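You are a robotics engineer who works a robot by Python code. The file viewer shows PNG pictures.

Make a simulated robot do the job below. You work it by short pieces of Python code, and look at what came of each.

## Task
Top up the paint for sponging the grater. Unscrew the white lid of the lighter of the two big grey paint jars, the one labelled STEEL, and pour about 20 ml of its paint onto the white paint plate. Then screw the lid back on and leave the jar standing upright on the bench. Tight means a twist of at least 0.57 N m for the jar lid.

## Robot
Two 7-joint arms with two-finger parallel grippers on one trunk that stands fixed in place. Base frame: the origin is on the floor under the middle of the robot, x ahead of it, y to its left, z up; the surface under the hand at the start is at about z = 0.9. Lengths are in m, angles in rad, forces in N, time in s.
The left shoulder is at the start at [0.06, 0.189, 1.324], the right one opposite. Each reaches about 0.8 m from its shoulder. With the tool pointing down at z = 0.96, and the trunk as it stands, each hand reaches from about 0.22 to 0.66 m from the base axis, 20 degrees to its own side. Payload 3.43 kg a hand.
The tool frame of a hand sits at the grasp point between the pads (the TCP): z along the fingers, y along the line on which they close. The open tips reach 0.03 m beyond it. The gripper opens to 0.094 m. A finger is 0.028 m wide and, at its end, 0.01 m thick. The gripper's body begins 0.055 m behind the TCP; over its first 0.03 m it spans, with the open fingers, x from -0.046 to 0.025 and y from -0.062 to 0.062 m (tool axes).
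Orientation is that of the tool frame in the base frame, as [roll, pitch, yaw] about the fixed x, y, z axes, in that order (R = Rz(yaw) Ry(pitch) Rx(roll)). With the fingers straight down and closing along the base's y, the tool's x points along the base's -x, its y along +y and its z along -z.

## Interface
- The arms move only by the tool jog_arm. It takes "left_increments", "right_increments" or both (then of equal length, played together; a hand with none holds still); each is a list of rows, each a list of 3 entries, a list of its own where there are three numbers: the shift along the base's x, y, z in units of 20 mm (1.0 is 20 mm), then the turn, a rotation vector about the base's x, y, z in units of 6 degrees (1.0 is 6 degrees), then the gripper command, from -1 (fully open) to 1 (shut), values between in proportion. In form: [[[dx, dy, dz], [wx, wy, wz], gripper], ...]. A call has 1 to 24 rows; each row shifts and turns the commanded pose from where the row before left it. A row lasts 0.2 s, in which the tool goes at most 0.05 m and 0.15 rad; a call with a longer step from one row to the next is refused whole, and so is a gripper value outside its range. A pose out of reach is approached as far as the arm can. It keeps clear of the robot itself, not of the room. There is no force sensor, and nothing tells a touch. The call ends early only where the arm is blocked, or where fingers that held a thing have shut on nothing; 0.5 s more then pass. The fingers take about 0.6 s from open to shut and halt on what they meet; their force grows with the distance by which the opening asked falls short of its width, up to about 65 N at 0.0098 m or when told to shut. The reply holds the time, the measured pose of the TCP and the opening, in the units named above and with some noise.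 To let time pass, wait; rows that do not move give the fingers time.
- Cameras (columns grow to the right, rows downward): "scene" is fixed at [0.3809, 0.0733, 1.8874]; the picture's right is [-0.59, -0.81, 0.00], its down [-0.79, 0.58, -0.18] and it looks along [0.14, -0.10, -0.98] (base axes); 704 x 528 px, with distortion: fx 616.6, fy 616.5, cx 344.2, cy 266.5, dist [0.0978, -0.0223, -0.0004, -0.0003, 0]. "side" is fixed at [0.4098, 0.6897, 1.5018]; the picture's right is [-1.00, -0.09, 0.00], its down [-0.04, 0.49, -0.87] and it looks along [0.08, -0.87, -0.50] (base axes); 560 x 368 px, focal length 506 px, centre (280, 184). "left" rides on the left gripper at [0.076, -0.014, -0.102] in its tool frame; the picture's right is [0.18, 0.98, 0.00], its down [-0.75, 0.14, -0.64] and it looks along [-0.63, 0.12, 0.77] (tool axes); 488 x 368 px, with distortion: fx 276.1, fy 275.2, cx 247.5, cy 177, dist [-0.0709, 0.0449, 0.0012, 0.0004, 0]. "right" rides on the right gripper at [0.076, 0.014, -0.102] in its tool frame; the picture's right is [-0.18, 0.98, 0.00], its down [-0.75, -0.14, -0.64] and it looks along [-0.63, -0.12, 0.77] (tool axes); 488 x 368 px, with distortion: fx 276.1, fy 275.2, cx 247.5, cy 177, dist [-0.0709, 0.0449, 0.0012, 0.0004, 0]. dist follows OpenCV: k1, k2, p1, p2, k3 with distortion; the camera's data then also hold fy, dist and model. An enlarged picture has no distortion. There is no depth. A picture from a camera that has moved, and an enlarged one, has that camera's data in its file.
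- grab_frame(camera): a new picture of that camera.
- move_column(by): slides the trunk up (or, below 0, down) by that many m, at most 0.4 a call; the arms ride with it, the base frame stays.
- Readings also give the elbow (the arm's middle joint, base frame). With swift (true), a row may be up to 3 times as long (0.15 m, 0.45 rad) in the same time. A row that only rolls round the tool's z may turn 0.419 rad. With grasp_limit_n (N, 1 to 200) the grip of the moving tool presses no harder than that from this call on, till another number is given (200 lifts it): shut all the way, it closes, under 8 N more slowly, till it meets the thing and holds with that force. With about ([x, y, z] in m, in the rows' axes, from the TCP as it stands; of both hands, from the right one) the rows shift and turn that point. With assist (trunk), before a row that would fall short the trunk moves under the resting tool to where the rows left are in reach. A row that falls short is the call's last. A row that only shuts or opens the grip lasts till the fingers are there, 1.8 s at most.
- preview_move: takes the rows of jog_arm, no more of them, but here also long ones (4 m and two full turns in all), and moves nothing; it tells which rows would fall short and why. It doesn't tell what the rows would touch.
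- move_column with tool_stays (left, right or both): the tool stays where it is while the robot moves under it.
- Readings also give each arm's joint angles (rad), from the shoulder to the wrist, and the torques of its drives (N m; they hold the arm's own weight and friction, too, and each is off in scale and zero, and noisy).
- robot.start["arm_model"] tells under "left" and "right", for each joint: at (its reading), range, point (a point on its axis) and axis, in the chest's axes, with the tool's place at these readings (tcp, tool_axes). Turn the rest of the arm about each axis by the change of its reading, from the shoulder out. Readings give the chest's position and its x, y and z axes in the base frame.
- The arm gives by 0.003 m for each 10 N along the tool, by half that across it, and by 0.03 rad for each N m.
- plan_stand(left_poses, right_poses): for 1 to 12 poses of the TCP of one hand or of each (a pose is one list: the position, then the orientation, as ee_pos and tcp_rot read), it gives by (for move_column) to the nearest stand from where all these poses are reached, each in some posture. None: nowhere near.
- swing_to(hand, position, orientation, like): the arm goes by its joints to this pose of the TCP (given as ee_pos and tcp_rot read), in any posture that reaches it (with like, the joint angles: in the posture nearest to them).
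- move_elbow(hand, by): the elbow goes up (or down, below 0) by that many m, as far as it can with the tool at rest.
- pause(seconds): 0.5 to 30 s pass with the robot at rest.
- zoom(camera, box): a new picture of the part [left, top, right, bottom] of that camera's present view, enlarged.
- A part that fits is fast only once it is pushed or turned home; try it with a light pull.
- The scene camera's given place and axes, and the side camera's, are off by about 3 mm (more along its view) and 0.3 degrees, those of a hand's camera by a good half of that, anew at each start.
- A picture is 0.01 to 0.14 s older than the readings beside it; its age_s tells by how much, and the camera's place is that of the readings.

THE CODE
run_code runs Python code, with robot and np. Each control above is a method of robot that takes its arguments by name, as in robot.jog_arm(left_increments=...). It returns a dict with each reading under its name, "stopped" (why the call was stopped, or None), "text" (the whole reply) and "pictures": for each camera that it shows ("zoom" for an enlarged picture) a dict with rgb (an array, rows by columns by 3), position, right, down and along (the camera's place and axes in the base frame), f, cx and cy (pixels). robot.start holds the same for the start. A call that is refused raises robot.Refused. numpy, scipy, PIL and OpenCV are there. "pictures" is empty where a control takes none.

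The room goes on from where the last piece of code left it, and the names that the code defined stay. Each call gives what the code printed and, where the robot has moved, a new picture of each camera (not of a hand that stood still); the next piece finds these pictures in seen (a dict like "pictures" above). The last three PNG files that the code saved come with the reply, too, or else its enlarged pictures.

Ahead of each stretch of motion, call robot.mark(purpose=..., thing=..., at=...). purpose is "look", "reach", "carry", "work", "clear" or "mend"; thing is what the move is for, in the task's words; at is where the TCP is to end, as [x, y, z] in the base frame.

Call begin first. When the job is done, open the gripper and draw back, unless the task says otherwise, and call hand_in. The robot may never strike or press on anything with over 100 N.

Request:
begin()

```text
The code runs in /workdir/runs/start0.
t: 0.0
left_ee_pos: [0.3152, 0.154, 1.2577]
left_tcp_rot: [-3.141, -0.002, -3.141]
left_gripper_width: 0.0938
left_joint angles: [-0.136, 0.003, 0.073, 2.321, 0.0, 0.744, 0.136]
left_joint torques: [-0.31, -5.55, -5.55, -4.22, -0.01, 0.05, -0.04]
left_elbow: [0.1066, 0.1831, 1.6378]
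right_ee_pos: [0.3857, -0.1491, 1.2112]
right_tcp_rot: [-3.141, -0.003, -3.14]
right_gripper_width: 0.094
right_joint angles: [-0.122, 0.218, 0.215, 2.04, 0.0, 0.668, 0.122]
right_joint torques: [0.4, -8.34, -6.04, -5.06, 0.07, -0.16, -0.11]
right_elbow: [0.1924, -0.1709, 1.6094]
trunk travel left (down, up): [-0.896, 0.094]
chest position: [0.0009, -0.0003, 1.3232]
chest axes: [[1.0, -0.0002, -0.0009], [0.0002, 1.0, 0.0], [0.0009, 0.0, 1.0]]
at 0 s; pictures: scene, right, left, side
```

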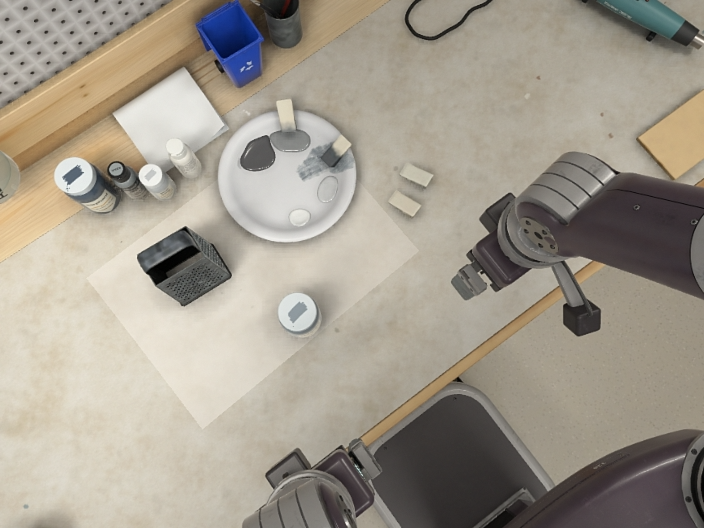

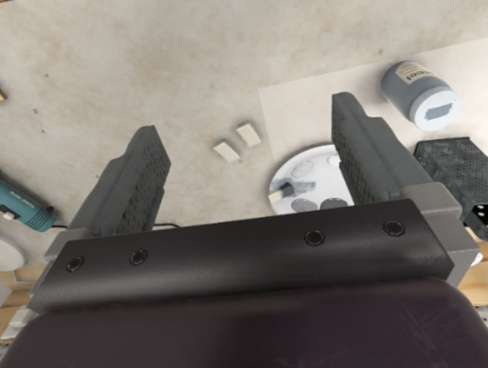

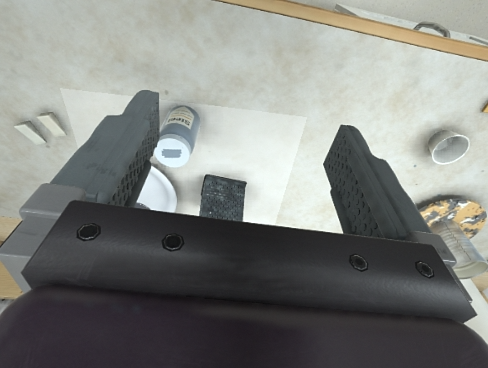

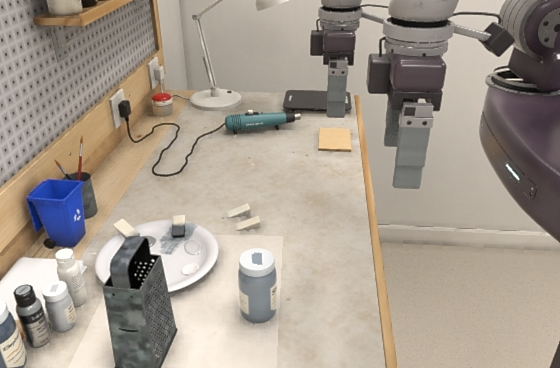

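```python
from PIL import Image
import cv2
print(robot.start.keys())
print(robot.start['text'])
print(robot.start['arm_model'])
def sv(p,name):
    Image.fromarray(p['rgb']).save(name)
z1=robot.zoom(camera='side',box=[205,235,315,335])['pictures']['zoom']; sv(z1,'a.png')
z2=robot.zoom(camera='scene',box=[255,275,345,355])['pictures']['zoom']; sv(z2,'b.png')
z3=robot.zoom(camera='scene',box=[40,130,220,230])['pictures']['zoom']; sv(z3,'c.png')
print({k:v for k,v in z1.items() if k!='rgb'}, z1['rgb'].shape)
```

```text
dict_keys(['stopped', 'text', 't', 'left_ee_pos', 'left_tcp_rot', 'left_gripper_width', 'left_joint angles', 'left_joint torques', 'left_elbow', 'right_ee_pos', 'right_tcp_rot', 'right_gripper_width', 'right_joint angles', 'right_joint torques', 'right_elbow', 'trunk travel left (down, up)', 'chest position', 'chest axes', 'pictures', 'arm_model'])
t: 0.0
left_ee_pos: [0.3152, 0.154, 1.2577]
left_tcp_rot: [-3.141, -0.002, -3.141]
left_gripper_width: 0.0938
left_joint angles: [-0.136, 0.003, 0.073, 2.321, 0.0, 0.744, 0.136]
left_joint torques: [-0.31, -5.55, -5.55, -4.22, -0.01, 0.05, -0.04]
left_elbow: [0.1066, 0.1831, 1.6378]
right_ee_pos: [0.3857, -0.1491, 1.2112]
right_tcp_rot: [-3.141, -0.003, -3.14]
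right_gripper_width: 0.094
right_joint angles: [-0.122, 0.218, 0.215, 2.04, 0.0, 0.668, 0.122]
right_joint torques: [0.4, -8.34, -6.04, -5.06, 0.07, -0.16, -0.11]
right_elbow: [0.1924, -0.1709, 1.6094]
trunk travel left (down, up): [-0.896, 0.094]
chest position: [0.0009, -0.0003, 1.3232]
chest axes: [[1.0, -0.0002, -0.0009], [0.0002, 1.0, 0.0], [0.0009, 0.0, 1.0]]
{'left': {'at': [-0.13701, 0.00332, 0.07348, 2.32042, -0.00017, 0.74421, 0.13683], 'range': [[-2.25147, 2.25147], [-0.31416, 2.70526], [-0.45379, 1.65806], [0.03491, 2.56563], [-2.86234, 2.86234], [-2.00713, 0.95993], [-3.00197, 3.00197]], 'point': [[0.0588, 0.1888, -0.0995], [0.0587, 0.1888, 0.0005], [0.0591, 0.1887, 0.1592], [0.1053, 0.1823, 0.3149], [0.1887, 0.1709, 0.2748], [0.3122, 0.1538, 0.1396], [0.3123, 0.1539, 0.0696]], 'axis': [[-0.0009, 0.0, 1.0], [0.1365, 0.9906, 0.0001], [0.1365, 0.9906, 0.0001], [0.1365, 0.9906, 0.0001], [-0.6717, 0.0925, 0.735], [0.1366, 0.9906, 0.0002], [-0.0009, -0.0001, 1.0]], 'slides': [False, False, False, False, False, False, False], 'tcp': [0.3124, 0.1539, -0.0654], 'tool_axes': [[-1.0, 0.0002, -0.0009], [0.0002, 1.0, 0.0001], [0.0009, 0.0001, -1.0]]}, 'right': {'at': [-0.12165, 0.21729, 0.21415, 2.04099, -0.00017, 0.66933, 0.12217], 'range': [[-2.25147, 2.25147], [-0.31416, 2.70526], [-0.45379, 1.65806], [0.03491, 2.56563], [-2.86234, 2.86234], [-2.00713, 0.95993], [-3.00197, 3.00197]], 'point': [[0.0588, -0.1889, -0.0995], [0.0587, -0.1889, 0.0005], [0.0926, -0.1847, 0.1555], [0.1896, -0.1728, 0.2853], [0.27, -0.163, 0.239], [0.3834, -0.1491, 0.0948], [0.3834, -0.1492, 0.0248]], 'axis': [[0.0009, 0.0, -1.0], [-0.1214, 0.9926, -0.0001], [-0.1214, 0.9926, -0.0001], [-0.1214, 0.9926, -0.0001], [0.6164, 0.0753, -0.7838], [-0.1216, 0.9926, -0.0002], [0.0008, -0.0001, -1.0]],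 'slides': [False, False, False, False, False, False, False], 'tcp': [0.3835, -0.1492, -0.1102], 'tool_axes': [[-1.0, 0.0002, -0.0008], [0.0002, 1.0, -0.0001], [0.0008, -0.0001, -1.0]]}}
{'position': array([0.4098, 0.6897, 1.5018]), 'right': array([-0.9962, -0.087 ,  0.    ]), 'down': array([-0.0431,  0.4933, -0.8688]), 'along': array([ 0.0756, -0.8655, -0.4952]), 'f': 1860.4, 'cx': 353.6, 'cy': -187.7, 'age_s': 0.025} (368, 560, 3)
at 0 s; pictures: a.png, b.png, c.png
```

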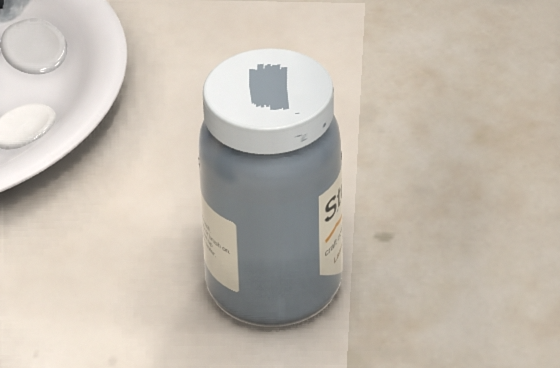

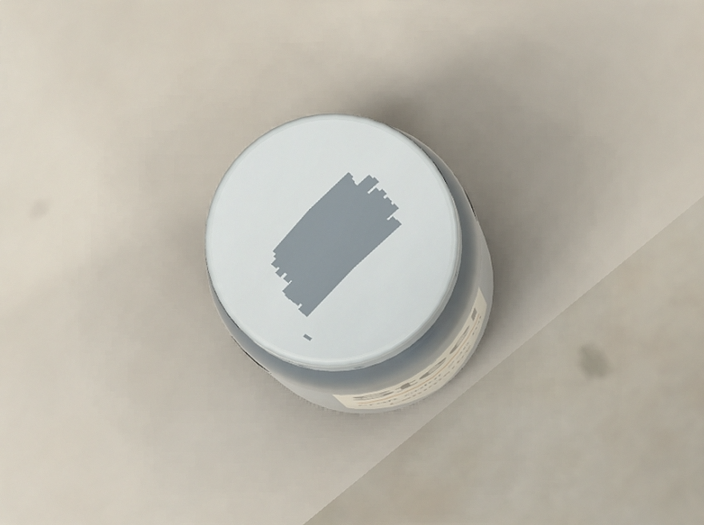

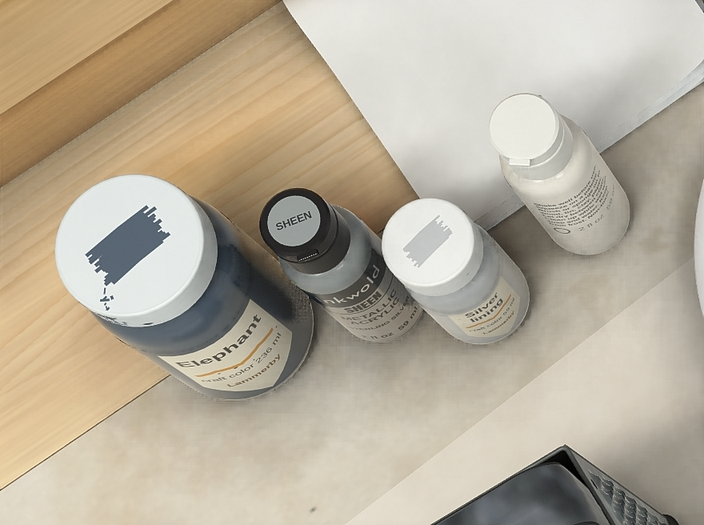

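```python
z4=robot.zoom(camera='left',box=[135,95,220,175])['pictures']['zoom']; sv(z4,'a.png')
z5=robot.zoom(camera='right',box=[365,45,480,145])['pictures']['zoom']; sv(z5,'b.png')
z6=robot.zoom(camera='scene',box=[195,90,385,255])['pictures']['zoom']; sv(z6,'c.png')
for z in (z2,z4,z5,z6): print({k:v for k,v in z.items() if k!='rgb'}, z['rgb'].shape)
for c,z in robot.start['pictures'].items(): print(c,{k:v for k,v in z.items() if k!='rgb'}, z['rgb'].shape)
```

```text
{'position': array([0.3809, 0.0733, 1.8874]), 'right': array([-0.5907, -0.8069,  0.    ]), 'down': array([-0.7943,  0.5815, -0.1761]), 'along': array([ 0.1421, -0.104 , -0.9844]), 'f': 4051.1, 'cx': 641.7, 'cy': -55.9, 'age_s': 0.034} (525, 704, 3)
{'position': array([0.2383, 0.1403, 1.3592]), 'right': array([-1.806e-01,  9.836e-01, -6.000e-04]), 'down': array([0.7548, 0.139 , 0.6411]), 'along': array([ 0.6306,  0.1154, -0.7675]), 'f': 1257.8, 'cx': 567.4, 'cy': 381.6, 'age_s': 0.025} (372, 488, 3)
{'position': array([ 0.3081, -0.1348,  1.315 ]), 'right': array([0.1835, 0.983 , 0.    ]), 'down': array([ 0.7546, -0.1409,  0.6408]), 'along': array([ 0.6299, -0.1175, -0.7677]), 'f': 989.3, 'cx': -397.6, 'cy': 489.1, 'age_s': 0.031} (372, 488, 3)
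{'position': array([0.3809, 0.0733, 1.8874]), 'right': array([-0.5907, -0.8069,  0.    ]), 'down': array([-0.7943,  0.5815, -0.1761]), 'along': array([ 0.1421, -0.104 , -0.9844]), 'f': 1977.9, 'cx': 524.4, 'cy': 561.4, 'age_s': 0.034} (525, 704, 3)
scene {'position': array([0.3809, 0.0733, 1.8874]), 'right': array([-0.5907, -0.8069,  0.    ]), 'down': array([-0.7943,  0.5815, -0.1761]), 'along': array([ 0.1421, -0.104 , -0.9844]), 'f': 616.6, 'cx': 344.2, 'cy': 266.5, 'fy': 616.5, 'dist': array([ 0.0978, -0.0223, -0.0004, -0.0003,  0.    ]), 'model': 'radial', 'age_s': 0.034} (528, 704, 3)
right {'position': array([ 0.3081, -0.1348,  1.315 ]), 'right': array([0.1835, 0.983 , 0.    ]), 'down': array([ 0.7546, -0.1409,  0.6408]), 'along': array([ 0.6299, -0.1175, -0.7677]), 'f': 276.1, 'cx': 247.5, 'cy': 177.0, 'fy': 275.2, 'dist': array([-0.0709,  0.0449,  0.0012,  0.0004,  0.    ]), 'model': 'radial', 'age_s': 0.031} (368, 488, 3)
left {'position': array([0.2383, 0.1403, 1.3592]), 'right': array([-1.806e-01,  9.836e-01, -6.000e-04]), 'down': array([0.7548, 0.139 , 0.6411]), 'along': array([ 0.6306,  0.1154, -0.7675]), 'f': 276.1, 'cx': 247.5, 'cy': 177.0, 'fy': 275.2, 'dist': array([-0.0709,  0.0449,  0.0012,  0.0004,  0.    ]), 'model': 'radial', 'age_s': 0.025} (368, 488, 3)
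side {'position': array([0.4098, 0.6897, 1.5018]), 'right': array([-0.9962, -0.087 ,  0.    ]), 'down': array([-0.0431,  0.4933, -0.8688]), 'along': array([ 0.0756, -0.8655, -0.4952]), 'f': 505.5, 'cx': 280.0, 'cy': 184.0, 'age_s': 0.025} (368, 560, 3)
at 0 s; pictures: a.png, b.png, c.png
```

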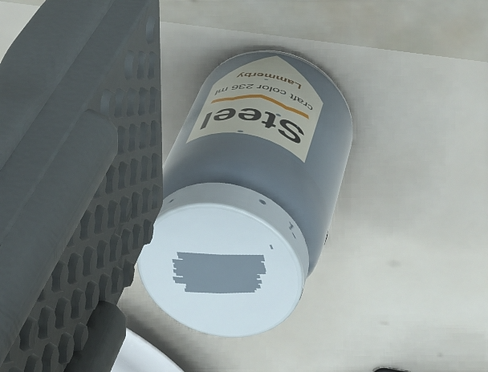

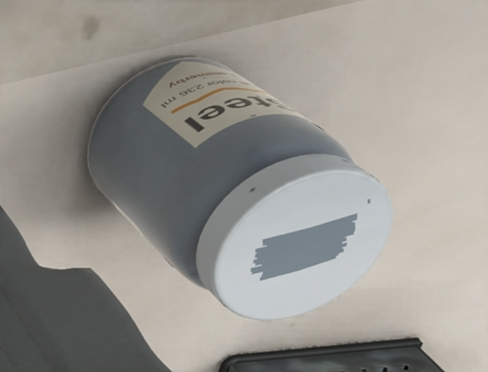

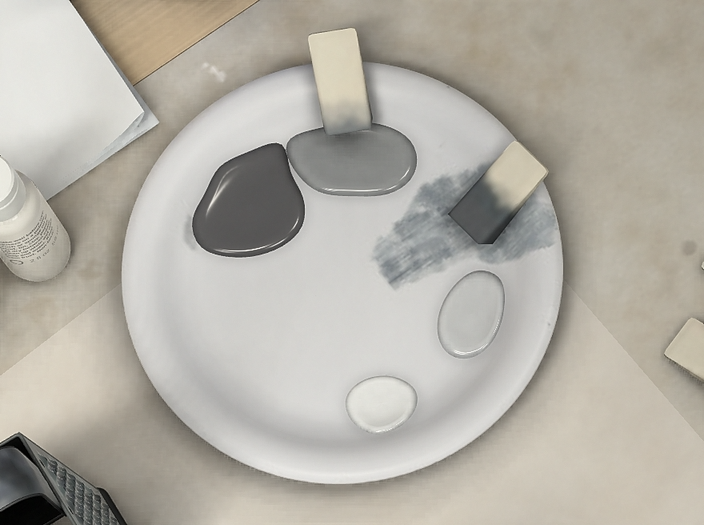

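```python
from scipy.spatial.transform import Rotation as Rot
from scipy.optimize import least_squares
np.set_printoptions(precision=4,suppress=True,linewidth=160)
def ray(p,u,v):
    if 'dist' in p:
        K=np.array([[p['f'],0,p['cx']],[0,p['fy'],p['cy']],[0,0,1]])
        x,y=cv2.undistortPoints(np.array([[[u,v]]],float),K,np.array(p['dist']))[0,0]
    else:
        x=(u-p['cx'])/p['f'];y=(v-p['cy'])/p['f']
    d=p['right']*x+p['down']*y+p['along']
    return np.array(p['position']),d/np.linalg.norm(d)
def proj(p,P):
    P=np.atleast_2d(P)-p['position']
    c=np.stack([P@p['right'],P@p['down'],P@p['along']],1)
    if 'dist' in p:
        K=np.array([[p['f'],0,p['cx']],[0,p['fy'],p['cy']],[0,0,1]])
        return cv2.projectPoints(c,np.zeros(3),np.zeros(3),K,np.array(p['dist']))[0][:,0]
    return np.stack([c[:,0]/c[:,2]*p['f']+p['cx'],c[:,1]/c[:,2]*p['f']+p['cy']],1)
def onz(p,u,v,z):
    o,d=ray(p,u,v);return o+d*(z-o[2])/d[2]
def tri(*obs):
    A=np.zeros((3,3));b=np.zeros(3);R=[]
    for p,u,v in obs:
        o,d=ray(p,u,v);M=np.eye(3)-np.outer(d,d);A+=M;b+=M@o;R.append((o,M))
    X=np.linalg.solve(A,b)
    return X,[float(np.linalg.norm(M@(X-o))) for o,M in R]
print('spot on lid',tri((z1,297,113),(z2,307,337),(z4,271,247),(z5,369,201)))
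print('lid centre',tri((z1,268.5,88),(z2,332,240),(z4,220,268),(z5,303,245)))
zs=robot.zoom(camera='side',box=[85,200,275,320])['pictures']['zoom']; sv(zs,'a.png')
zs2=robot.zoom(camera='side',box=[225,242,290,287])['pictures']['zoom']; sv(zs2,'b.png')
zs3=robot.zoom(camera='side',box=[225,282,290,327])['pictures']['zoom']; sv(zs3,'c.png')
```

```text
spot on lid (array([0.484 , 0.0865, 1.011 ]), [0.0022858608028311096, 0.0048800477558814245, 0.0011904624343861655, 0.002574762760786313])
lid centre (array([0.4975, 0.07  , 1.0097]), [0.002879957378407492, 0.004519771208770504, 0.001126665347012785, 0.0021012052993743154])
at 0 s; pictures: a.png, b.png, c.png
```

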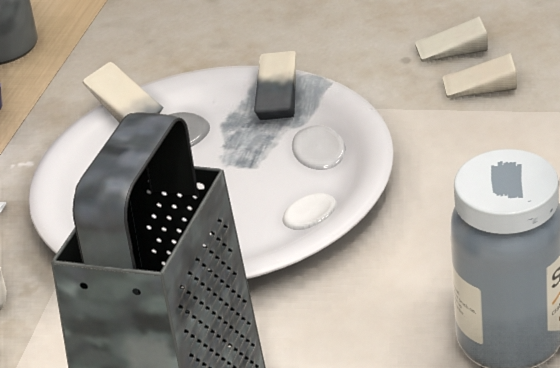

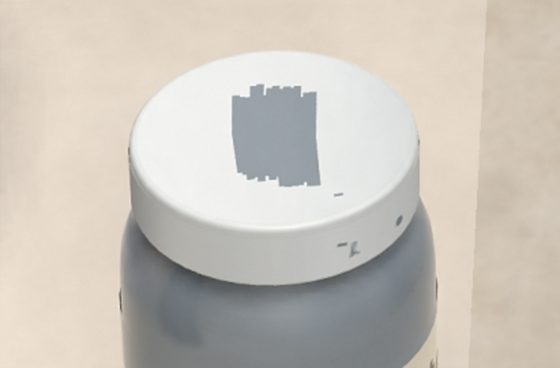

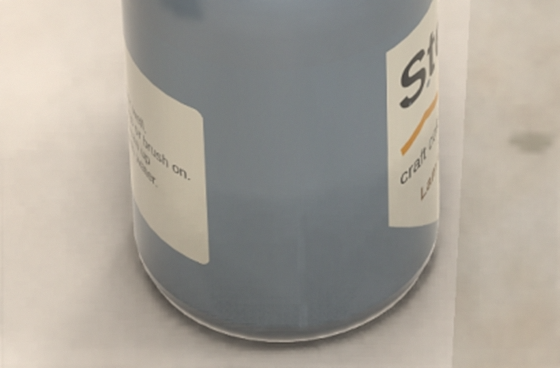

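```python
Z=lambda c,b: robot.zoom(camera=c,box=b)['pictures']['zoom']
def mont(ps,name,cols=2):
    h=max(p['rgb'].shape[0] for p in ps);w=max(p['rgb'].shape[1] for p in ps)
    rows=(len(ps)+cols-1)//cols
    M=np.zeros((h*rows,w*cols,3),np.uint8)
    for i,p in enumerate(ps):
        a=p['rgb'];M[(i//cols)*h:(i//cols)*h+a.shape[0],(i%cols)*w:(i%cols)*w+a.shape[1]]=a
    Image.fromarray(M).save(name)
q1=Z('scene',[320,150,460,255+5]);q2=Z('side',[210,190,300,250]);q3=Z('left',[0,75,105,155]);q4=Z('right',[185,75,305,170])
sv(q1,'a.png');sv(q2,'b.png');mont([q3,q4],'c.png')
```

```text
at 0 s; pictures: a.png, b.png, c.png
```

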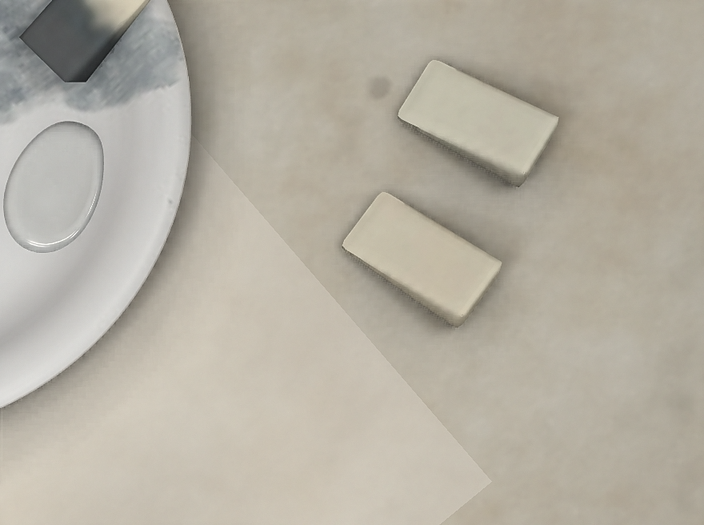

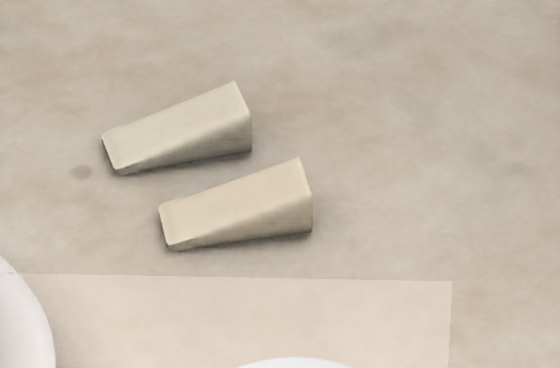

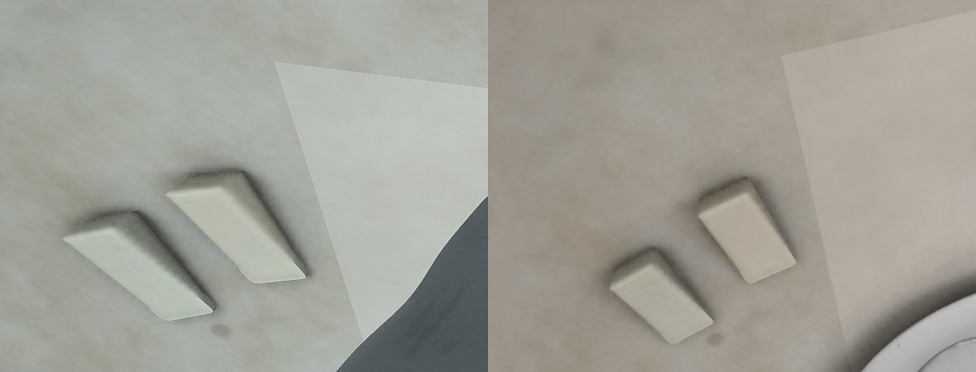

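```python
S=robot.start['pictures']
obs=[
 [('scene',q1,491,481),('side',q2,452,281.5),('left',q3,275,62),('right',q4,781-488,56)],
 [('scene',q1,379.5,87),('side',q2,81,171.5),('left',q3,221,331),('right',q4,714.5-488,340)],
 [('side',zs2,338.5,194.5),('scene',z2,307.5,337),('left',z4,271,247),('right',z5,369,201)],
 [('side',z1,384,237),('scene',z2,594,362),('right',z5,90,27)],
]
q5=Z('scene',[170,395,240,450]);q6=Z('left',[280,95,335,137])
sv(q5,'a.png');sv(q6,'b.png')
for o in obs: print(tri(*[x[1:] for x in o]))
```

```text
(array([ 0.4745, -0.1478,  0.9011]), [0.003878588526993666, 0.0022903053816243756, 0.0007961524632719185, 0.0022745263760115208])
(array([ 0.6087, -0.2022,  0.901 ]), [0.003975378803658884, 0.0027022882502028894, 0.001646202391793254, 0.002132250036622073])
(array([0.484 , 0.0865, 1.0109]), [0.0022260660979351705, 0.004854309581400414, 0.0012200972509184465, 0.0025468034382454276])
(array([0.4504, 0.0363, 0.8995]), [0.0025335898348914374, 0.004527729563657119, 0.0026353519016960574])
at 0 s; pictures: a.png, b.png
```

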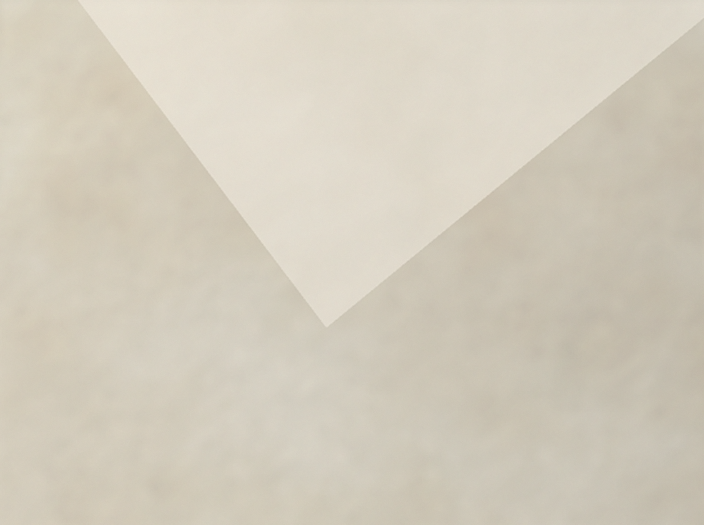

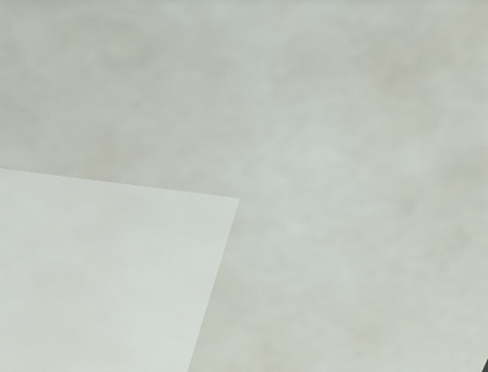

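```python
obs.append([('scene',q5,326.5,327),('left',q6,240,198)])
cams=['scene','side','left','right']
def corr(p,x):
    B=np.stack([p['right'],p['down'],p['along']],1)
    U,_,Vt=np.linalg.svd(B);B=U@Vt
    B2=B@Rot.from_rotvec(x[3:]).as_matrix()
    q=dict(p);q['position']=np.array(p['position'])+B@x[:3];q['right'],q['down'],q['along']=B2.T
    return q
sig={'scene':[.003,.003,.005]+[.005]*3,'side':[.003,.003,.005]+[.005]*3,'left':[.0018]*3+[.003]*3,'right':[.0018]*3+[.003]*3}
def ba(obs,flat):
    X0=np.array([tri(*[x[1:] for x in o])[0] for o in obs])
    def res(v):
        C={c:v[6*i:6*i+6] for i,c in enumerate(cams)};X=v[25:].reshape(-1,3);r=[]
        for c in cams: r+=list(C[c]/sig[c])
        for o,P in zip(obs,X):
            for c,p,u,w in o:
                r+=list((proj(corr(p,C[c]),P)[0]-[u,w])/p['f']/0.0007)
        for i in flat: r.append((X[i,2]-v[24])/0.0003)
        return np.array(r)
    s=least_squares(res,np.r_[np.zeros(24),0.9,X0.ravel()],x_scale=0.003)
    return {c:s.x[6*i:6*i+6] for i,c in enumerate(cams)},s.x[24],s.x[25:].reshape(-1,3),s
C,zb,X,s=ba(obs,[0,1,3,4]);print(C,zb,X,s.cost)
cc=lambda c,p: corr(p,C[c])
def circ(c,r,n=90,R=np.eye(3)):
    t=np.linspace(0,2*np.pi,n);return np.array(c)+(np.stack([np.cos(t),np.sin(t),0*t],1)*r)@R.T
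def draw(p,curves,col=(255,0,0)):
    im=p['rgb'].copy()
    for cu in curves:
        for u,v in proj(p,cu):
            if 0<=u<im.shape[1]-1 and 0<=v<im.shape[0]-1: im[int(round(v)),int(round(u))]=col
    q=dict(p);q['rgb']=im;return q
zl=X[2,2]
for c,p,pts in [('scene',z2,[(205.5,243),(459,240),(331,114),(335,365)]),('side',zs2,[(130.5,141),(418,141),(275,51),(275,228)])]:
    P=np.array([onz(cc(c,p),u,v,zl) for u,v in pts]);print(P,P.mean(0),np.linalg.norm(P[0]-P[1]),np.linalg.norm(P[2]-P[3]))
```

```text
{'scene': array([ 0.0004, -0.0021, -0.0003,  0.0039,  0.0004,  0.0056]), 'side': array([ 0.0003,  0.001 , -0.0001, -0.0007,  0.0007,  0.0005]), 'left': array([-0.0002, -0.0006,  0.0009,  0.0007,  0.0016, -0.0025]), 'right': array([ 0.0004,  0.0003, -0.0013,  0.0001,  0.0003,  0.0009])} 0.8983450650487581 [[ 0.476  -0.1494  0.8983]
 [ 0.6108 -0.2044  0.8983]
 [ 0.4852  0.086   1.0098]
 [ 0.4518  0.0355  0.8983]
 [ 0.4533  0.292   0.8984]] 2.658001971503184
[[0.515  0.0921 1.0098]
 [0.4827 0.0474 1.0098]
 [0.5217 0.0537 1.0098]
 [0.4767 0.085  1.0098]] [0.499  0.0696 1.0098] 0.05513106086068766 0.054795683727144495
[[0.5264 0.0734 1.0098]
 [0.472  0.0687 1.0098]
 [0.5026 0.043  1.0098]
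 [0.4958 0.0966 1.0098]] [0.4992 0.0704 1.0098] 0.05465901679317555 0.0539844935383692
at 0 s; pictures: none, as the robot has not moved
```

```python
J=np.array([0.499,0.070])
cur=[circ([*J,1.0098],0.0275,200),circ([*J,0.996],0.0275,200),circ([*J,0.98],0.0305,200),circ([*J,0.902],0.0305,200)]
mont([draw(cc('side',zs2),cur),draw(cc('side',zs3),cur),draw(cc('left',z4),cur),draw(cc('right',z5),cur)],'a.png')
# plate
for z in (0.90,0.91,0.92):
    P=np.array([onz(cc('scene',z6),u,v,z) for u,v in [(121,272),(564,272),(343,61),(343,484)]]);print(z,P.mean(0),np.linalg.norm(P[0]-P[1]),np.linalg.norm(P[2]-P[3]))
print('white puddle',tri((cc('scene',z6),381,404),(cc('side',zs),309,212)))
print('lt puddle',tri((cc('scene',z6),471,314),(cc('side',zs),319,147)))
for n,uv in dict(dark=(250,203),mid=(352,160),free=(290,335),sp1=(333,32),sp2=(530,158)).items(): print(n,onz(cc('scene',z6),*uv,0.905))
g1=Z('scene',[120,215,250,315]);g2=Z('side',[60,225,240,368]);sv(g1,'b.png');sv(g2,'c.png')
```

```text
0.9 [ 0.7084 -0.0511  0.9   ] 0.23117869431598984 0.23066191813180723
0.91 [ 0.7051 -0.0499  0.91  ] 0.228838946128149 0.22832740021029357
0.92 [ 0.7018 -0.0486  0.92  ] 0.22649919794030807 0.2259928822887801
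white puddle (array([ 0.638 , -0.0249,  0.9013]), [0.0003066841972335575, 0.00030668419723354275])
lt puddle (array([ 0.6481, -0.0905,  0.9023]), [0.0005824887422910698, 0.0005824887422907774])
dark [ 0.7654 -0.0329  0.905 ]
mid [ 0.753  -0.0895  0.905 ]
free [ 0.6945 -0.0083  0.905 ]
sp1 [ 0.8173 -0.1233  0.905 ]
sp2 [ 0.6982 -0.1652  0.905 ]
at 0 s; pictures: a.png, b.png, c.png
```

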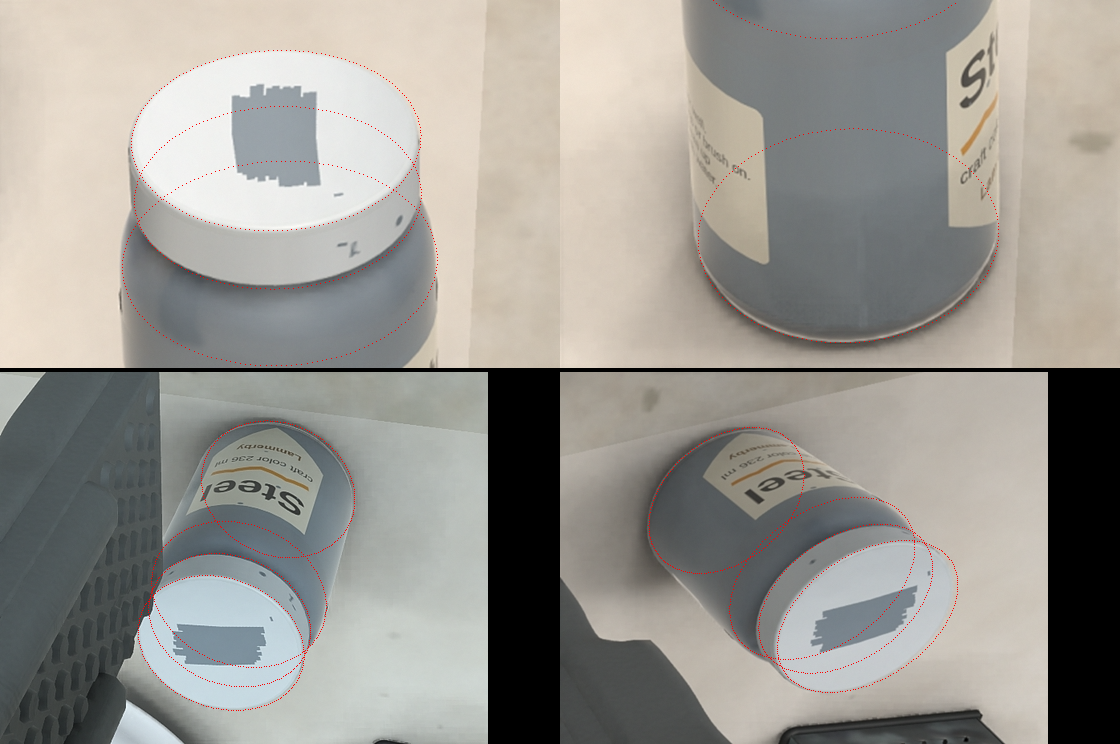

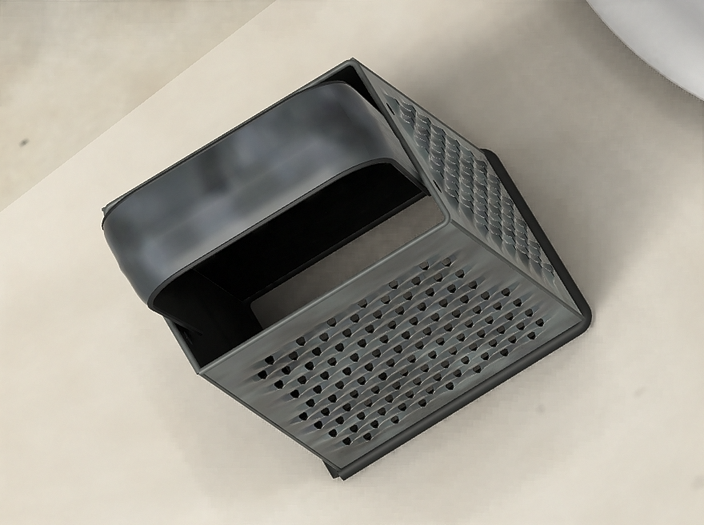

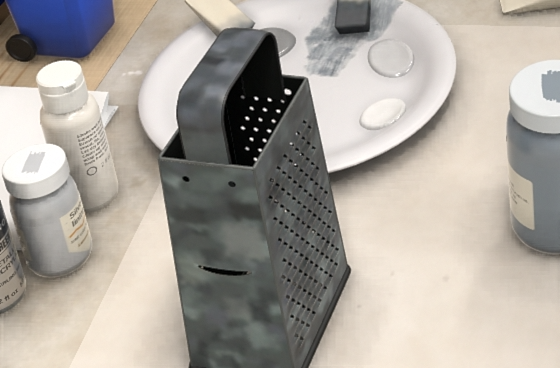

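```python
G1=cc('scene',g1);G2=cc('side',g2)
print('grater', tri((G1,449,222),(G2,307,77)), tri((G1,198,374),(G2,258,168)), tri((G1,103,210),(G2,160,157)), tri((G1,592,320),(G2,351,270)))
print(onz(G1,338,479,0.9),onz(G1,490,150,0.9), tri((G1,385,160),(G2,270,33)))
h1=Z('side',[340,0,560,195]);h2=Z('scene',[440,140,660,345]);h3=Z('side',[290,0,420,125])
def Rof(r,h): return Rot.from_euler('xyz',r[h+'_tcp_rot']).as_matrix()
def toolgrid(r,h,y=0):
    R=Rof(r,h);p=np.array(r[h+'_ee_pos']);cu=[]
    for x in np.arange(-0.06,0.121,0.02): cu.append(p+np.array([[x,y,z] for z in np.linspace(-0.2,0.04,120)])@R.T)
    for z in np.arange(-0.2,0.041,0.02): cu.append(p+np.array([[x,y,z] for x in np.linspace(-0.06,0.12,90)])@R.T)
    return cu
def big(p,k=2):
    q=dict(p);q['rgb']=cv2.resize(p['rgb'],None,fx=k,fy=k,interpolation=cv2.INTER_CUBIC);q['f']=p['f']*k;q['cx']=(p['cx']+.5)*k-.5;q['cy']=(p['cy']+.5)*k-.5
    if 'fy' in p:q['fy']=p['fy']*k
    return q
sv(draw(big(cc('side',h1)),toolgrid(robot.start,'left')),'a.png');sv(h2,'b.png');sv(draw(big(cc('side',h3)),toolgrid(robot.start,'right')),'c.png')
```

```text
grater (array([0.6299, 0.1281, 1.0534]), [7.062864576713583e-05, 7.062864576729218e-05]) (array([0.6343, 0.203 , 1.0532]), [0.0010808680323107665, 0.0010808680323106416]) (array([0.6864, 0.1992, 1.0531]), [0.00033094440187345575, 0.00033094440187357837]) (array([0.6235, 0.1203, 0.8979]), [0.0005118058126565237, 0.0005118058126563478])
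[0.6292 0.2108 0.9   ] [0.6867 0.1152 0.9   ] (array([0.6451, 0.1303, 1.0837]), [0.0012296644520548372, 0.00122966445205446])
at 0 s; pictures: a.png, b.png, c.png
```

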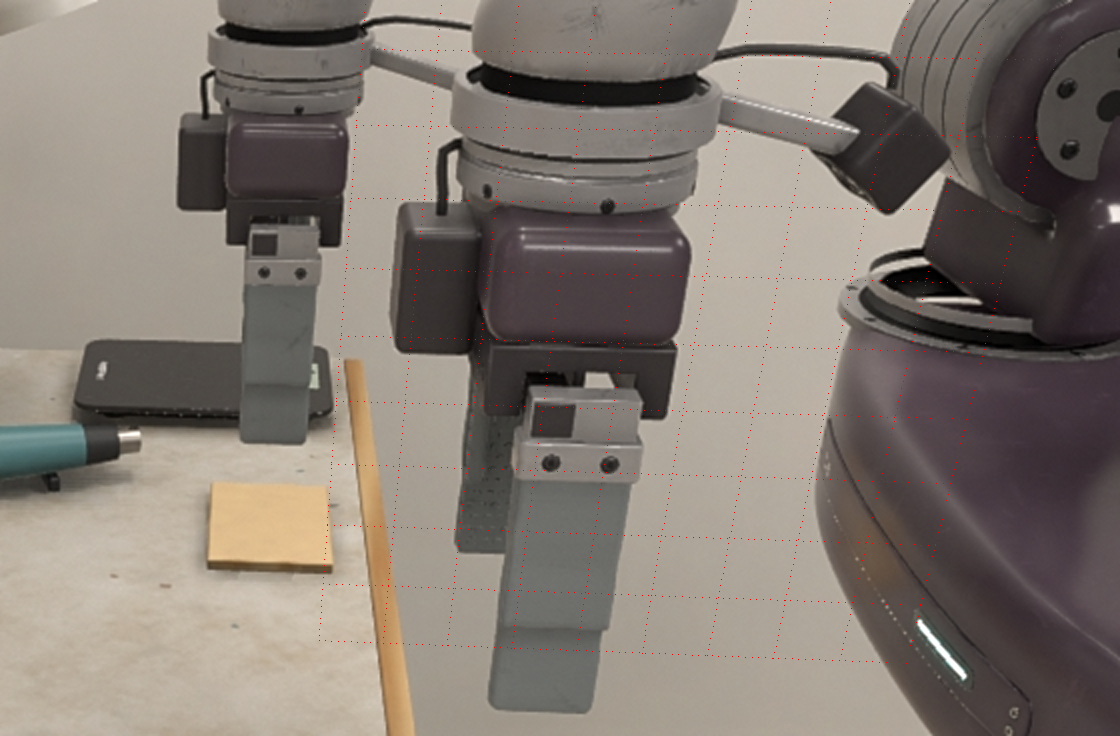

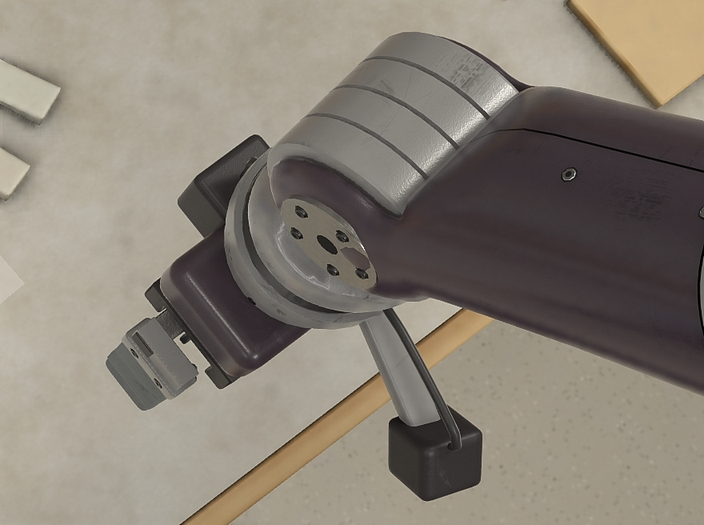

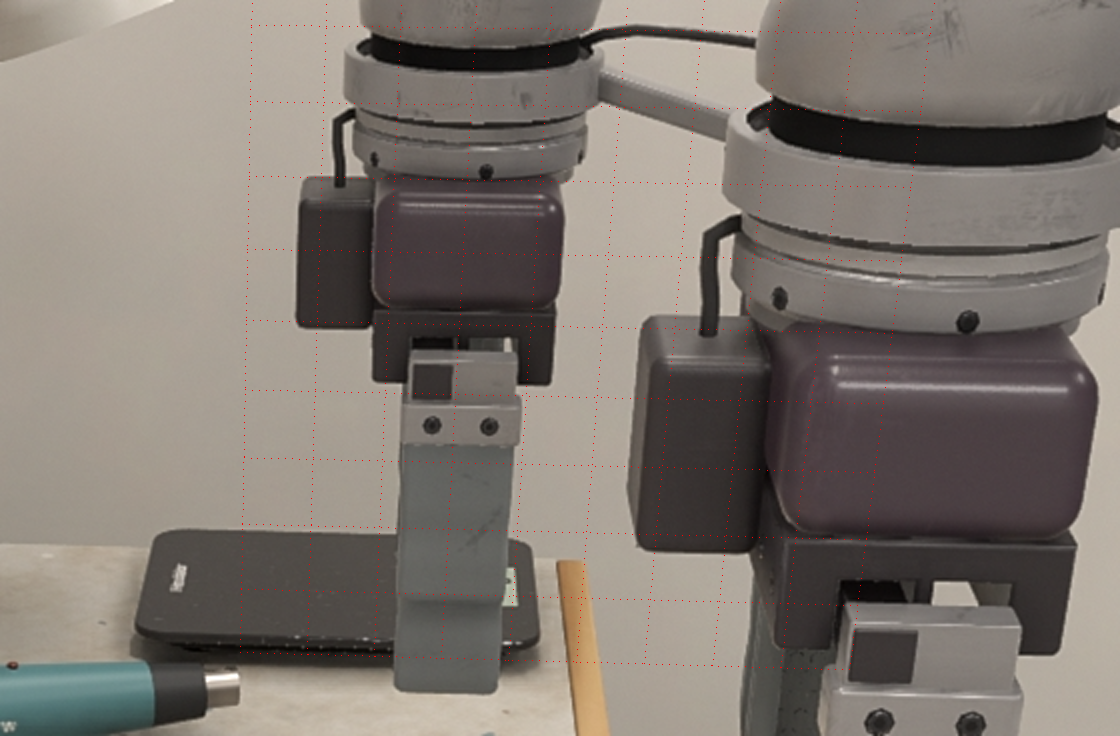

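```python
AM=robot.start['arm_model']
def fk(h,q,chest=np.array([0.0009,-0.0003,1.3232]),pts=False):
    m=AM[h];R=np.eye(3);t=np.zeros(3);P=[]
    for i in range(7):
        a=np.array(m['axis'][i]);a/=np.linalg.norm(a);p=np.array(m['point'][i])
        P.append(R@p+t+chest)
        Ri=Rot.from_rotvec(a*(q[i]-m['at'][i])).as_matrix()
        t=R@(p-Ri@p)+t;R=R@Ri
    out=(R@np.array(m['tcp'])+t+chest,R@np.array(m['tool_axes']).T)
    return out+(np.array(P),) if pts else out
def ik(h,p,R,q0,chest=np.array([0.0009,-0.0003,1.3232])):
    rg=np.array(AM[h]['range'])
    def res(q):
        pp,RR=fk(h,q,chest);return np.r_[(pp-p)*10,Rot.from_matrix(RR@R.T).as_rotvec(),0.01*(q[1]-q[2])]
    s=least_squares(res,np.clip(q0,rg[:,0]+1e-3,rg[:,1]-1e-3),bounds=(rg[:,0],rg[:,1]));return s.x,np.abs(s.fun[:6]).max()
D=np.deg2rad
def Rside(psi,t):
    z=np.array([np.cos(psi)*np.cos(t),np.sin(psi)*np.cos(t),-np.sin(t)]);x=np.array([np.cos(psi)*np.sin(t),np.sin(psi)*np.sin(t),np.cos(t)])
    return np.stack([x,np.cross(z,x),z],1)
eul=lambda R: Rot.from_matrix(R).as_euler('xyz').tolist()
for psi in (50,60,70,80):
    Rg=Rside(D(psi),D(12));pg=np.array([*J,0.948])
    q,e=ik('right',pg,Rg,[0.1,0.6,0.6,1.8,-1.2,-1.3,-2.5]);print(psi,'grasp',q,round(e,4),fk('right',q,pts=True)[2][[3,5]].ravel())
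    h=np.array([np.cos(D(psi)),np.sin(D(psi)),0]);d=np.array([h[1],-h[0],0])
    for th in (0,45,65,90):
        Rt=Rot.from_rotvec(h*D(th)).as_matrix()
        lip=Rt@(np.array([0,0,0.06])+0.025*d)
        p=np.array([0.693,-0.018,max(0.925+0.11*np.cos(D(th))+0.006*np.sin(D(th)),0.965)])-lip
        q,e=ik('right',p,Rt@Rg,q);print('   ',th,p,q,round(e,4))
def Rdown(yaw): return Rot.from_euler('z',yaw).as_matrix()@np.diag([-1.,1,-1])
for yw in (-180,-170,0,150):
    print(yw,ik('left',np.array([*J,1.027]),Rdown(D(yw)),[-0.2,0.5,0.5,1.6,0,0.6,D(yw)+0.26]))
```

```text
50 grasp [-0.3281  1.1747  1.227   0.4932 -0.5878 -1.1522 -3.0019] 0.0 [ 0.2754 -0.1157  1.2445  0.37   -0.0835  0.9907]
    0 [ 0.6738 -0.0019  0.975 ] [-0.0694  1.7332  0.4656  0.1236 -1.1541 -0.8777 -2.3889] 0.0004
    45 [0.647  0.0206 0.9823] [-0.0766  1.7416  0.4699  0.1222 -1.2196 -1.0227 -1.5881] 0.0005
    65 [0.6433 0.0237 0.9742] [-0.0714  1.9408  0.1783  0.2145 -1.2114 -1.0966 -1.2511] 0.0012
    90 [0.647  0.0206 0.99  ] [-0.0594  2.0857 -0.0749  0.2969 -1.181  -1.1688 -0.8153] 0.0042
60 grasp [-0.2473  1.2279  1.2279  0.3324 -0.8908 -1.1248 -2.8621] 0.0 [ 0.2761 -0.1345  1.2324  0.3986 -0.1036  0.9907]
    0 [ 0.6713 -0.0055  0.975 ] [-0.0218  2.0691 -0.1439  0.3194 -1.3871 -1.0064 -2.2379] 0.0086
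    45 [0.6409 0.0121 0.9823] [-0.0258  2.0579 -0.1052  0.3068 -1.4267 -1.162  -1.4617] 0.0059
    65 [0.6368 0.0145 0.9742] [-0.0298  2.1381 -0.2005  0.338  -1.3898 -1.1787 -1.1478] 0.0498
    90 [0.641 0.012 0.99 ] [-0.0232  2.1361 -0.205   0.3395 -1.3363 -1.2251 -0.7314] 0.0745
70 grasp [-0.1887  1.3467  1.2302  0.0349 -1.1995 -1.1231 -2.6384] 0.0 [ 0.2664 -0.1496  1.2064  0.4303 -0.1184  0.9906]
    0 [ 0.6695 -0.0094  0.975 ] [-0.0037  2.0823 -0.2077  0.3404 -1.5126 -1.0496 -2.193 ] 0.101
    45 [0.6365 0.0026 0.9823] [ 0.0011  2.0925 -0.2065  0.34   -1.5536 -1.2183 -1.4187] 0.0919
    65 [0.632  0.0042 0.9742] [-0.0002  2.1184 -0.2089  0.3408 -1.5179 -1.2344 -1.1078] 0.1353
    90 [0.6366 0.0025 0.99  ] [ 0.0058  2.1142 -0.2098  0.3411 -1.4616 -1.2768 -0.6832] 0.1628
80 grasp [-0.1515  1.4673  1.03    0.0349 -1.4232 -1.2132 -2.5235] 0.0001 [ 0.2827 -0.1551  1.1925  0.464  -0.1274  0.9906]
    0 [ 0.6684 -0.0137  0.975 ] [ 0.0099  2.0617 -0.2109  0.3415 -1.6156 -1.0891 -2.1762] 0.201
    45 [ 0.6338 -0.0076  0.9823] [ 0.0231  2.0708 -0.2104  0.3413 -1.6602 -1.2663 -1.4046] 0.1892
    65 [ 0.629  -0.0067  0.9742] [ 0.0243  2.0949 -0.2112  0.3415 -1.6298 -1.2827 -1.0877] 0.2311
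    90 [ 0.6339 -0.0076  0.99  ] [ 0.03    2.0905 -0.2115  0.3416 -1.5708 -1.3223 -0.6539] 0.2623
-180 (array([-0.2637,  0.721 ,  0.721 ,  1.0647,  0.0004,  0.6355, -2.8783]), np.float64(1.2926711782482242e-10))
-170 (array([-0.2637,  0.7211,  0.7211,  1.0647,  0.0004,  0.6355, -2.7038]), np.float64(3.298324412389406e-11))
0 (array([-0.2636,  0.7211,  0.7211,  1.0644,  0.0004,  0.6357,  0.2632]), np.float64(7.075062713337306e-14))
150 (array([-0.2637,  0.721 ,  0.721 ,  1.0647,  0.0004,  0.6355,  2.8812]), np.float64(7.397565126322794e-14))
at 0 s; pictures: none, as the robot has not moved
```

```python
for dz in (-0.08,-0.12,-0.15):
  ch=np.array([0.0009,-0.0003,1.3232+dz]);print('dz',dz)
  for psi in (60,70):
    Rg=Rside(D(psi),D(12));pg=np.array([*J,0.948])
    q,e=ik('right',pg,Rg,[0.1,0.6,0.6,1.8,-1.2,-1.3,-2.5],ch);print(psi,'grasp',q,round(e,4),fk('right',q,ch,pts=True)[2][[3,5]].ravel())
    h=np.array([np.cos(D(psi)),np.sin(D(psi)),0]);d=np.array([h[1],-h[0],0])
    print('    pre',ik('right',pg-0.1*h+[0,0,0.07],Rg,q,ch))
    for th in (45,65,90):
        Rt=Rot.from_rotvec(h*D(th)).as_matrix()
        lip=Rt@(np.array([0,0,0.06])+0.025*d)
        p=np.array([0.693,-0.018,max(0.925+0.11*np.cos(D(th))+0.006*np.sin(D(th)),0.965)])-lip
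        q,e=ik('right',p,Rt@Rg,q,ch);print('   ',th,p,q,round(e,4))
  for z in (1.027,1.07,1.12):
    print(' left',z,ik('left',np.array([*J,z]),Rdown(0),[-0.2,0.5,0.5,1.6,0,0.6,0.26],ch))
  print(' left wait',ik('left',np.array([0.44,0.17,1.06]),Rdown(0),[-0.2,0.5,0.5,1.6,0,0.6,0.26],ch))
```

```text
dz -0.08
60 grasp [-0.2472  0.9442  0.974   1.0401 -0.8375 -1.2355 -3.002 ] 0.0 [ 0.3176 -0.124   1.2503  0.3987 -0.1036  0.9907]
    pre (array([ 0.0038,  0.421 ,  1.3532,  1.2141, -1.0853, -1.2869, -3.002 ]), np.float64(0.00040626560527417437))
    45 [0.6409 0.0121 0.9823] [-0.0247  1.4433  0.7229  0.0462 -1.4485 -1.1632 -1.4104] 0.0002
    65 [0.6368 0.0145 0.9742] [-0.021   1.5718  0.5613  0.0942 -1.4208 -1.2366 -1.0932] 0.0004
    90 [0.641 0.012 0.99 ] [-0.012   1.649   0.4288  0.135  -1.371  -1.3102 -0.6673] 0.0006
70 grasp [-0.1887  0.9815  0.9815  0.8839 -1.1082 -1.2188 -2.8718] 0.0 [ 0.3203 -0.1393  1.2394  0.4303 -0.1184  0.9907]
    pre (array([ 0.0689,  0.7391,  0.8498,  1.4127, -1.3222, -1.3243, -3.002 ]), np.float64(6.52601598837642e-05))
    45 [0.6365 0.0026 0.9823] [ 0.013   1.6939  0.2716  0.1846 -1.5938 -1.3331 -1.3362] 0.001
    65 [0.632  0.0042 0.9742] [ 0.0148  1.9526 -0.1211  0.312  -1.5661 -1.3938 -0.9939] 0.0076
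    90 [0.6366 0.0025 0.99  ] [ 0.0187  1.9924 -0.1941  0.3359 -1.5007 -1.4277 -0.5666] 0.0372
 left 1.027 (array([-0.2636,  0.5814,  0.5814,  1.2362,  0.0003,  0.7433,  0.2632]), np.float64(3.712484766718103e-12))
 left 1.07 (array([-0.2635,  0.518 ,  0.518 ,  1.2802,  0.0003,  0.826 ,  0.2632]), np.float64(2.5004014592495057e-09))
 left 1.12 (array([-0.2635,  0.455 ,  0.455 ,  1.2923,  0.0003,  0.9401,  0.2633]), np.float64(1.6653345369377348e-15))
 left wait (array([-0.0487,  0.4113,  0.4113,  1.7378,  0.0001,  0.5818,  0.0486]), np.float64(6.242228955954943e-12))
dz -0.12
60 grasp [-0.2472  0.8187  0.9288  1.2111 -0.8376 -1.2356 -3.002 ] 0.0001 [ 0.3176 -0.124   1.2503  0.3987 -0.1036  0.9907]
    pre (array([ 0.0038,  0.3457,  1.199 ,  1.4438, -1.0853, -1.2869, -3.002 ]), np.float64(0.0004323910728476168))
    45 [0.6409 0.0121 0.9823] [-0.0247  1.2514  0.8932  0.0349 -1.4627 -1.1596 -1.3748] 0.0001
    65 [0.6368 0.0145 0.9742] [-0.0209  1.3671  0.7843  0.0349 -1.435  -1.231  -1.0501] 0.0002
    90 [0.641 0.012 0.99 ] [-0.012   1.4302  0.6847  0.0574 -1.3818 -1.3028 -0.6261] 0.0003
70 grasp [-0.1887  0.8776  0.8776  1.1173 -1.1001 -1.2303 -2.896 ] 0.0 [ 0.3266 -0.1381  1.2422  0.4303 -0.1184  0.9907]
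    pre (array([ 0.0689,  0.6881,  0.6881,  1.6185, -1.3238, -1.3227, -2.9953]), np.float64(3.31390470620363e-11))
    45 [0.6365 0.0026 0.9823] [ 0.0131  1.4635  0.5498  0.0977 -1.6034 -1.3349 -1.296 ] 0.0004
    65 [0.632  0.0042 0.9742] [ 0.0153  1.6034  0.3675  0.1542 -1.5705 -1.4017 -0.975 ] 0.0007
    90 [0.6366 0.0025 0.99  ] [ 0.0206  1.7274  0.1544  0.2222 -1.5099 -1.4665 -0.5355] 0.0015
 left 1.027 (array([-0.2635,  0.5222,  0.5222,  1.2781,  0.0003,  0.8198,  0.2632]), np.float64(1.4594048192151376e-09))
 left 1.07 (array([-0.2635,  0.4666,  0.4666,  1.2932,  0.0003,  0.9159,  0.2633]), np.float64(4.206372874703207e-09))
 left 1.12 (array([-0.2635,  0.6854, -0.171 ,  1.6533,  0.0003,  0.9599,  0.2633]), np.float64(0.014144379070461184))
 left wait (array([-0.0487,  0.349 ,  0.349 ,  1.7583,  0.    ,  0.686 ,  0.0486]), np.float64(1.5720758028692217e-12))
dz -0.15
60 grasp [-0.2472  0.7526  0.8484  1.3575 -0.8376 -1.2356 -3.002 ] 0.0001 [ 0.3176 -0.124   1.2503  0.3987 -0.1036  0.9907]
    pre (array([ 0.0038,  0.3265,  1.0385,  1.6234, -1.0853, -1.2868, -3.002 ]), np.float64(0.00040781935792548403))
    45 [0.6409 0.0121 0.9823] [-0.0247  1.1254  0.9874  0.0349 -1.4765 -1.1565 -1.3403] 0.0
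    65 [0.6368 0.0145 0.9742] [-0.0209  1.2289  0.8977  0.0349 -1.4438 -1.2279 -1.024 ] 0.0001
    90 [0.641 0.012 0.99 ] [-0.012   1.2916  0.815   0.0349 -1.3902 -1.2973 -0.5948] 0.0002
70 grasp [-0.1886  0.8072  0.8072  1.2577 -1.1002 -1.2301 -2.8957] 0.0 [ 0.3265 -0.1382  1.2421  0.4303 -0.1184  0.9907]
    pre (array([ 0.0689,  0.6234,  0.6234,  1.7132, -1.3325, -1.3143, -2.9603]), np.float64(1.6653345369377348e-15))
    45 [0.6365 0.0026 0.9823] [ 0.0131  1.3305  0.6854  0.0572 -1.6124 -1.3365 -1.257 ] 0.0003
    65 [0.632  0.0042 0.9742] [ 0.0153  1.4456  0.5491  0.098  -1.5761 -1.4022 -0.9421] 0.0004
    90 [0.6366 0.0025 0.99  ] [ 0.0206  1.5354  0.3976  0.1448 -1.5128 -1.4659 -0.5091] 0.0007
 left 1.027 (array([-0.2635,  0.4825,  0.4825,  1.2919,  0.0003,  0.8854,  0.2632]), np.float64(2.3899235941011255e-09))
 left 1.07 (array([-0.2635,  0.5144,  0.2573,  1.4102,  0.0003,  0.9599,  0.2633]), np.float64(0.0004072340532939457))
 left 1.12 (array([-0.2635,  0.6293, -0.206 ,  1.6892,  0.0003,  0.9599,  0.2633]), np.float64(0.06744600429518953))
 left wait (array([-0.0487,  0.307 ,  0.307 ,  1.7577,  0.    ,  0.7706,  0.0486]), np.float64(2.1881443899162916e-13))
at 0 s; pictures: none, as the robot has not moved
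```

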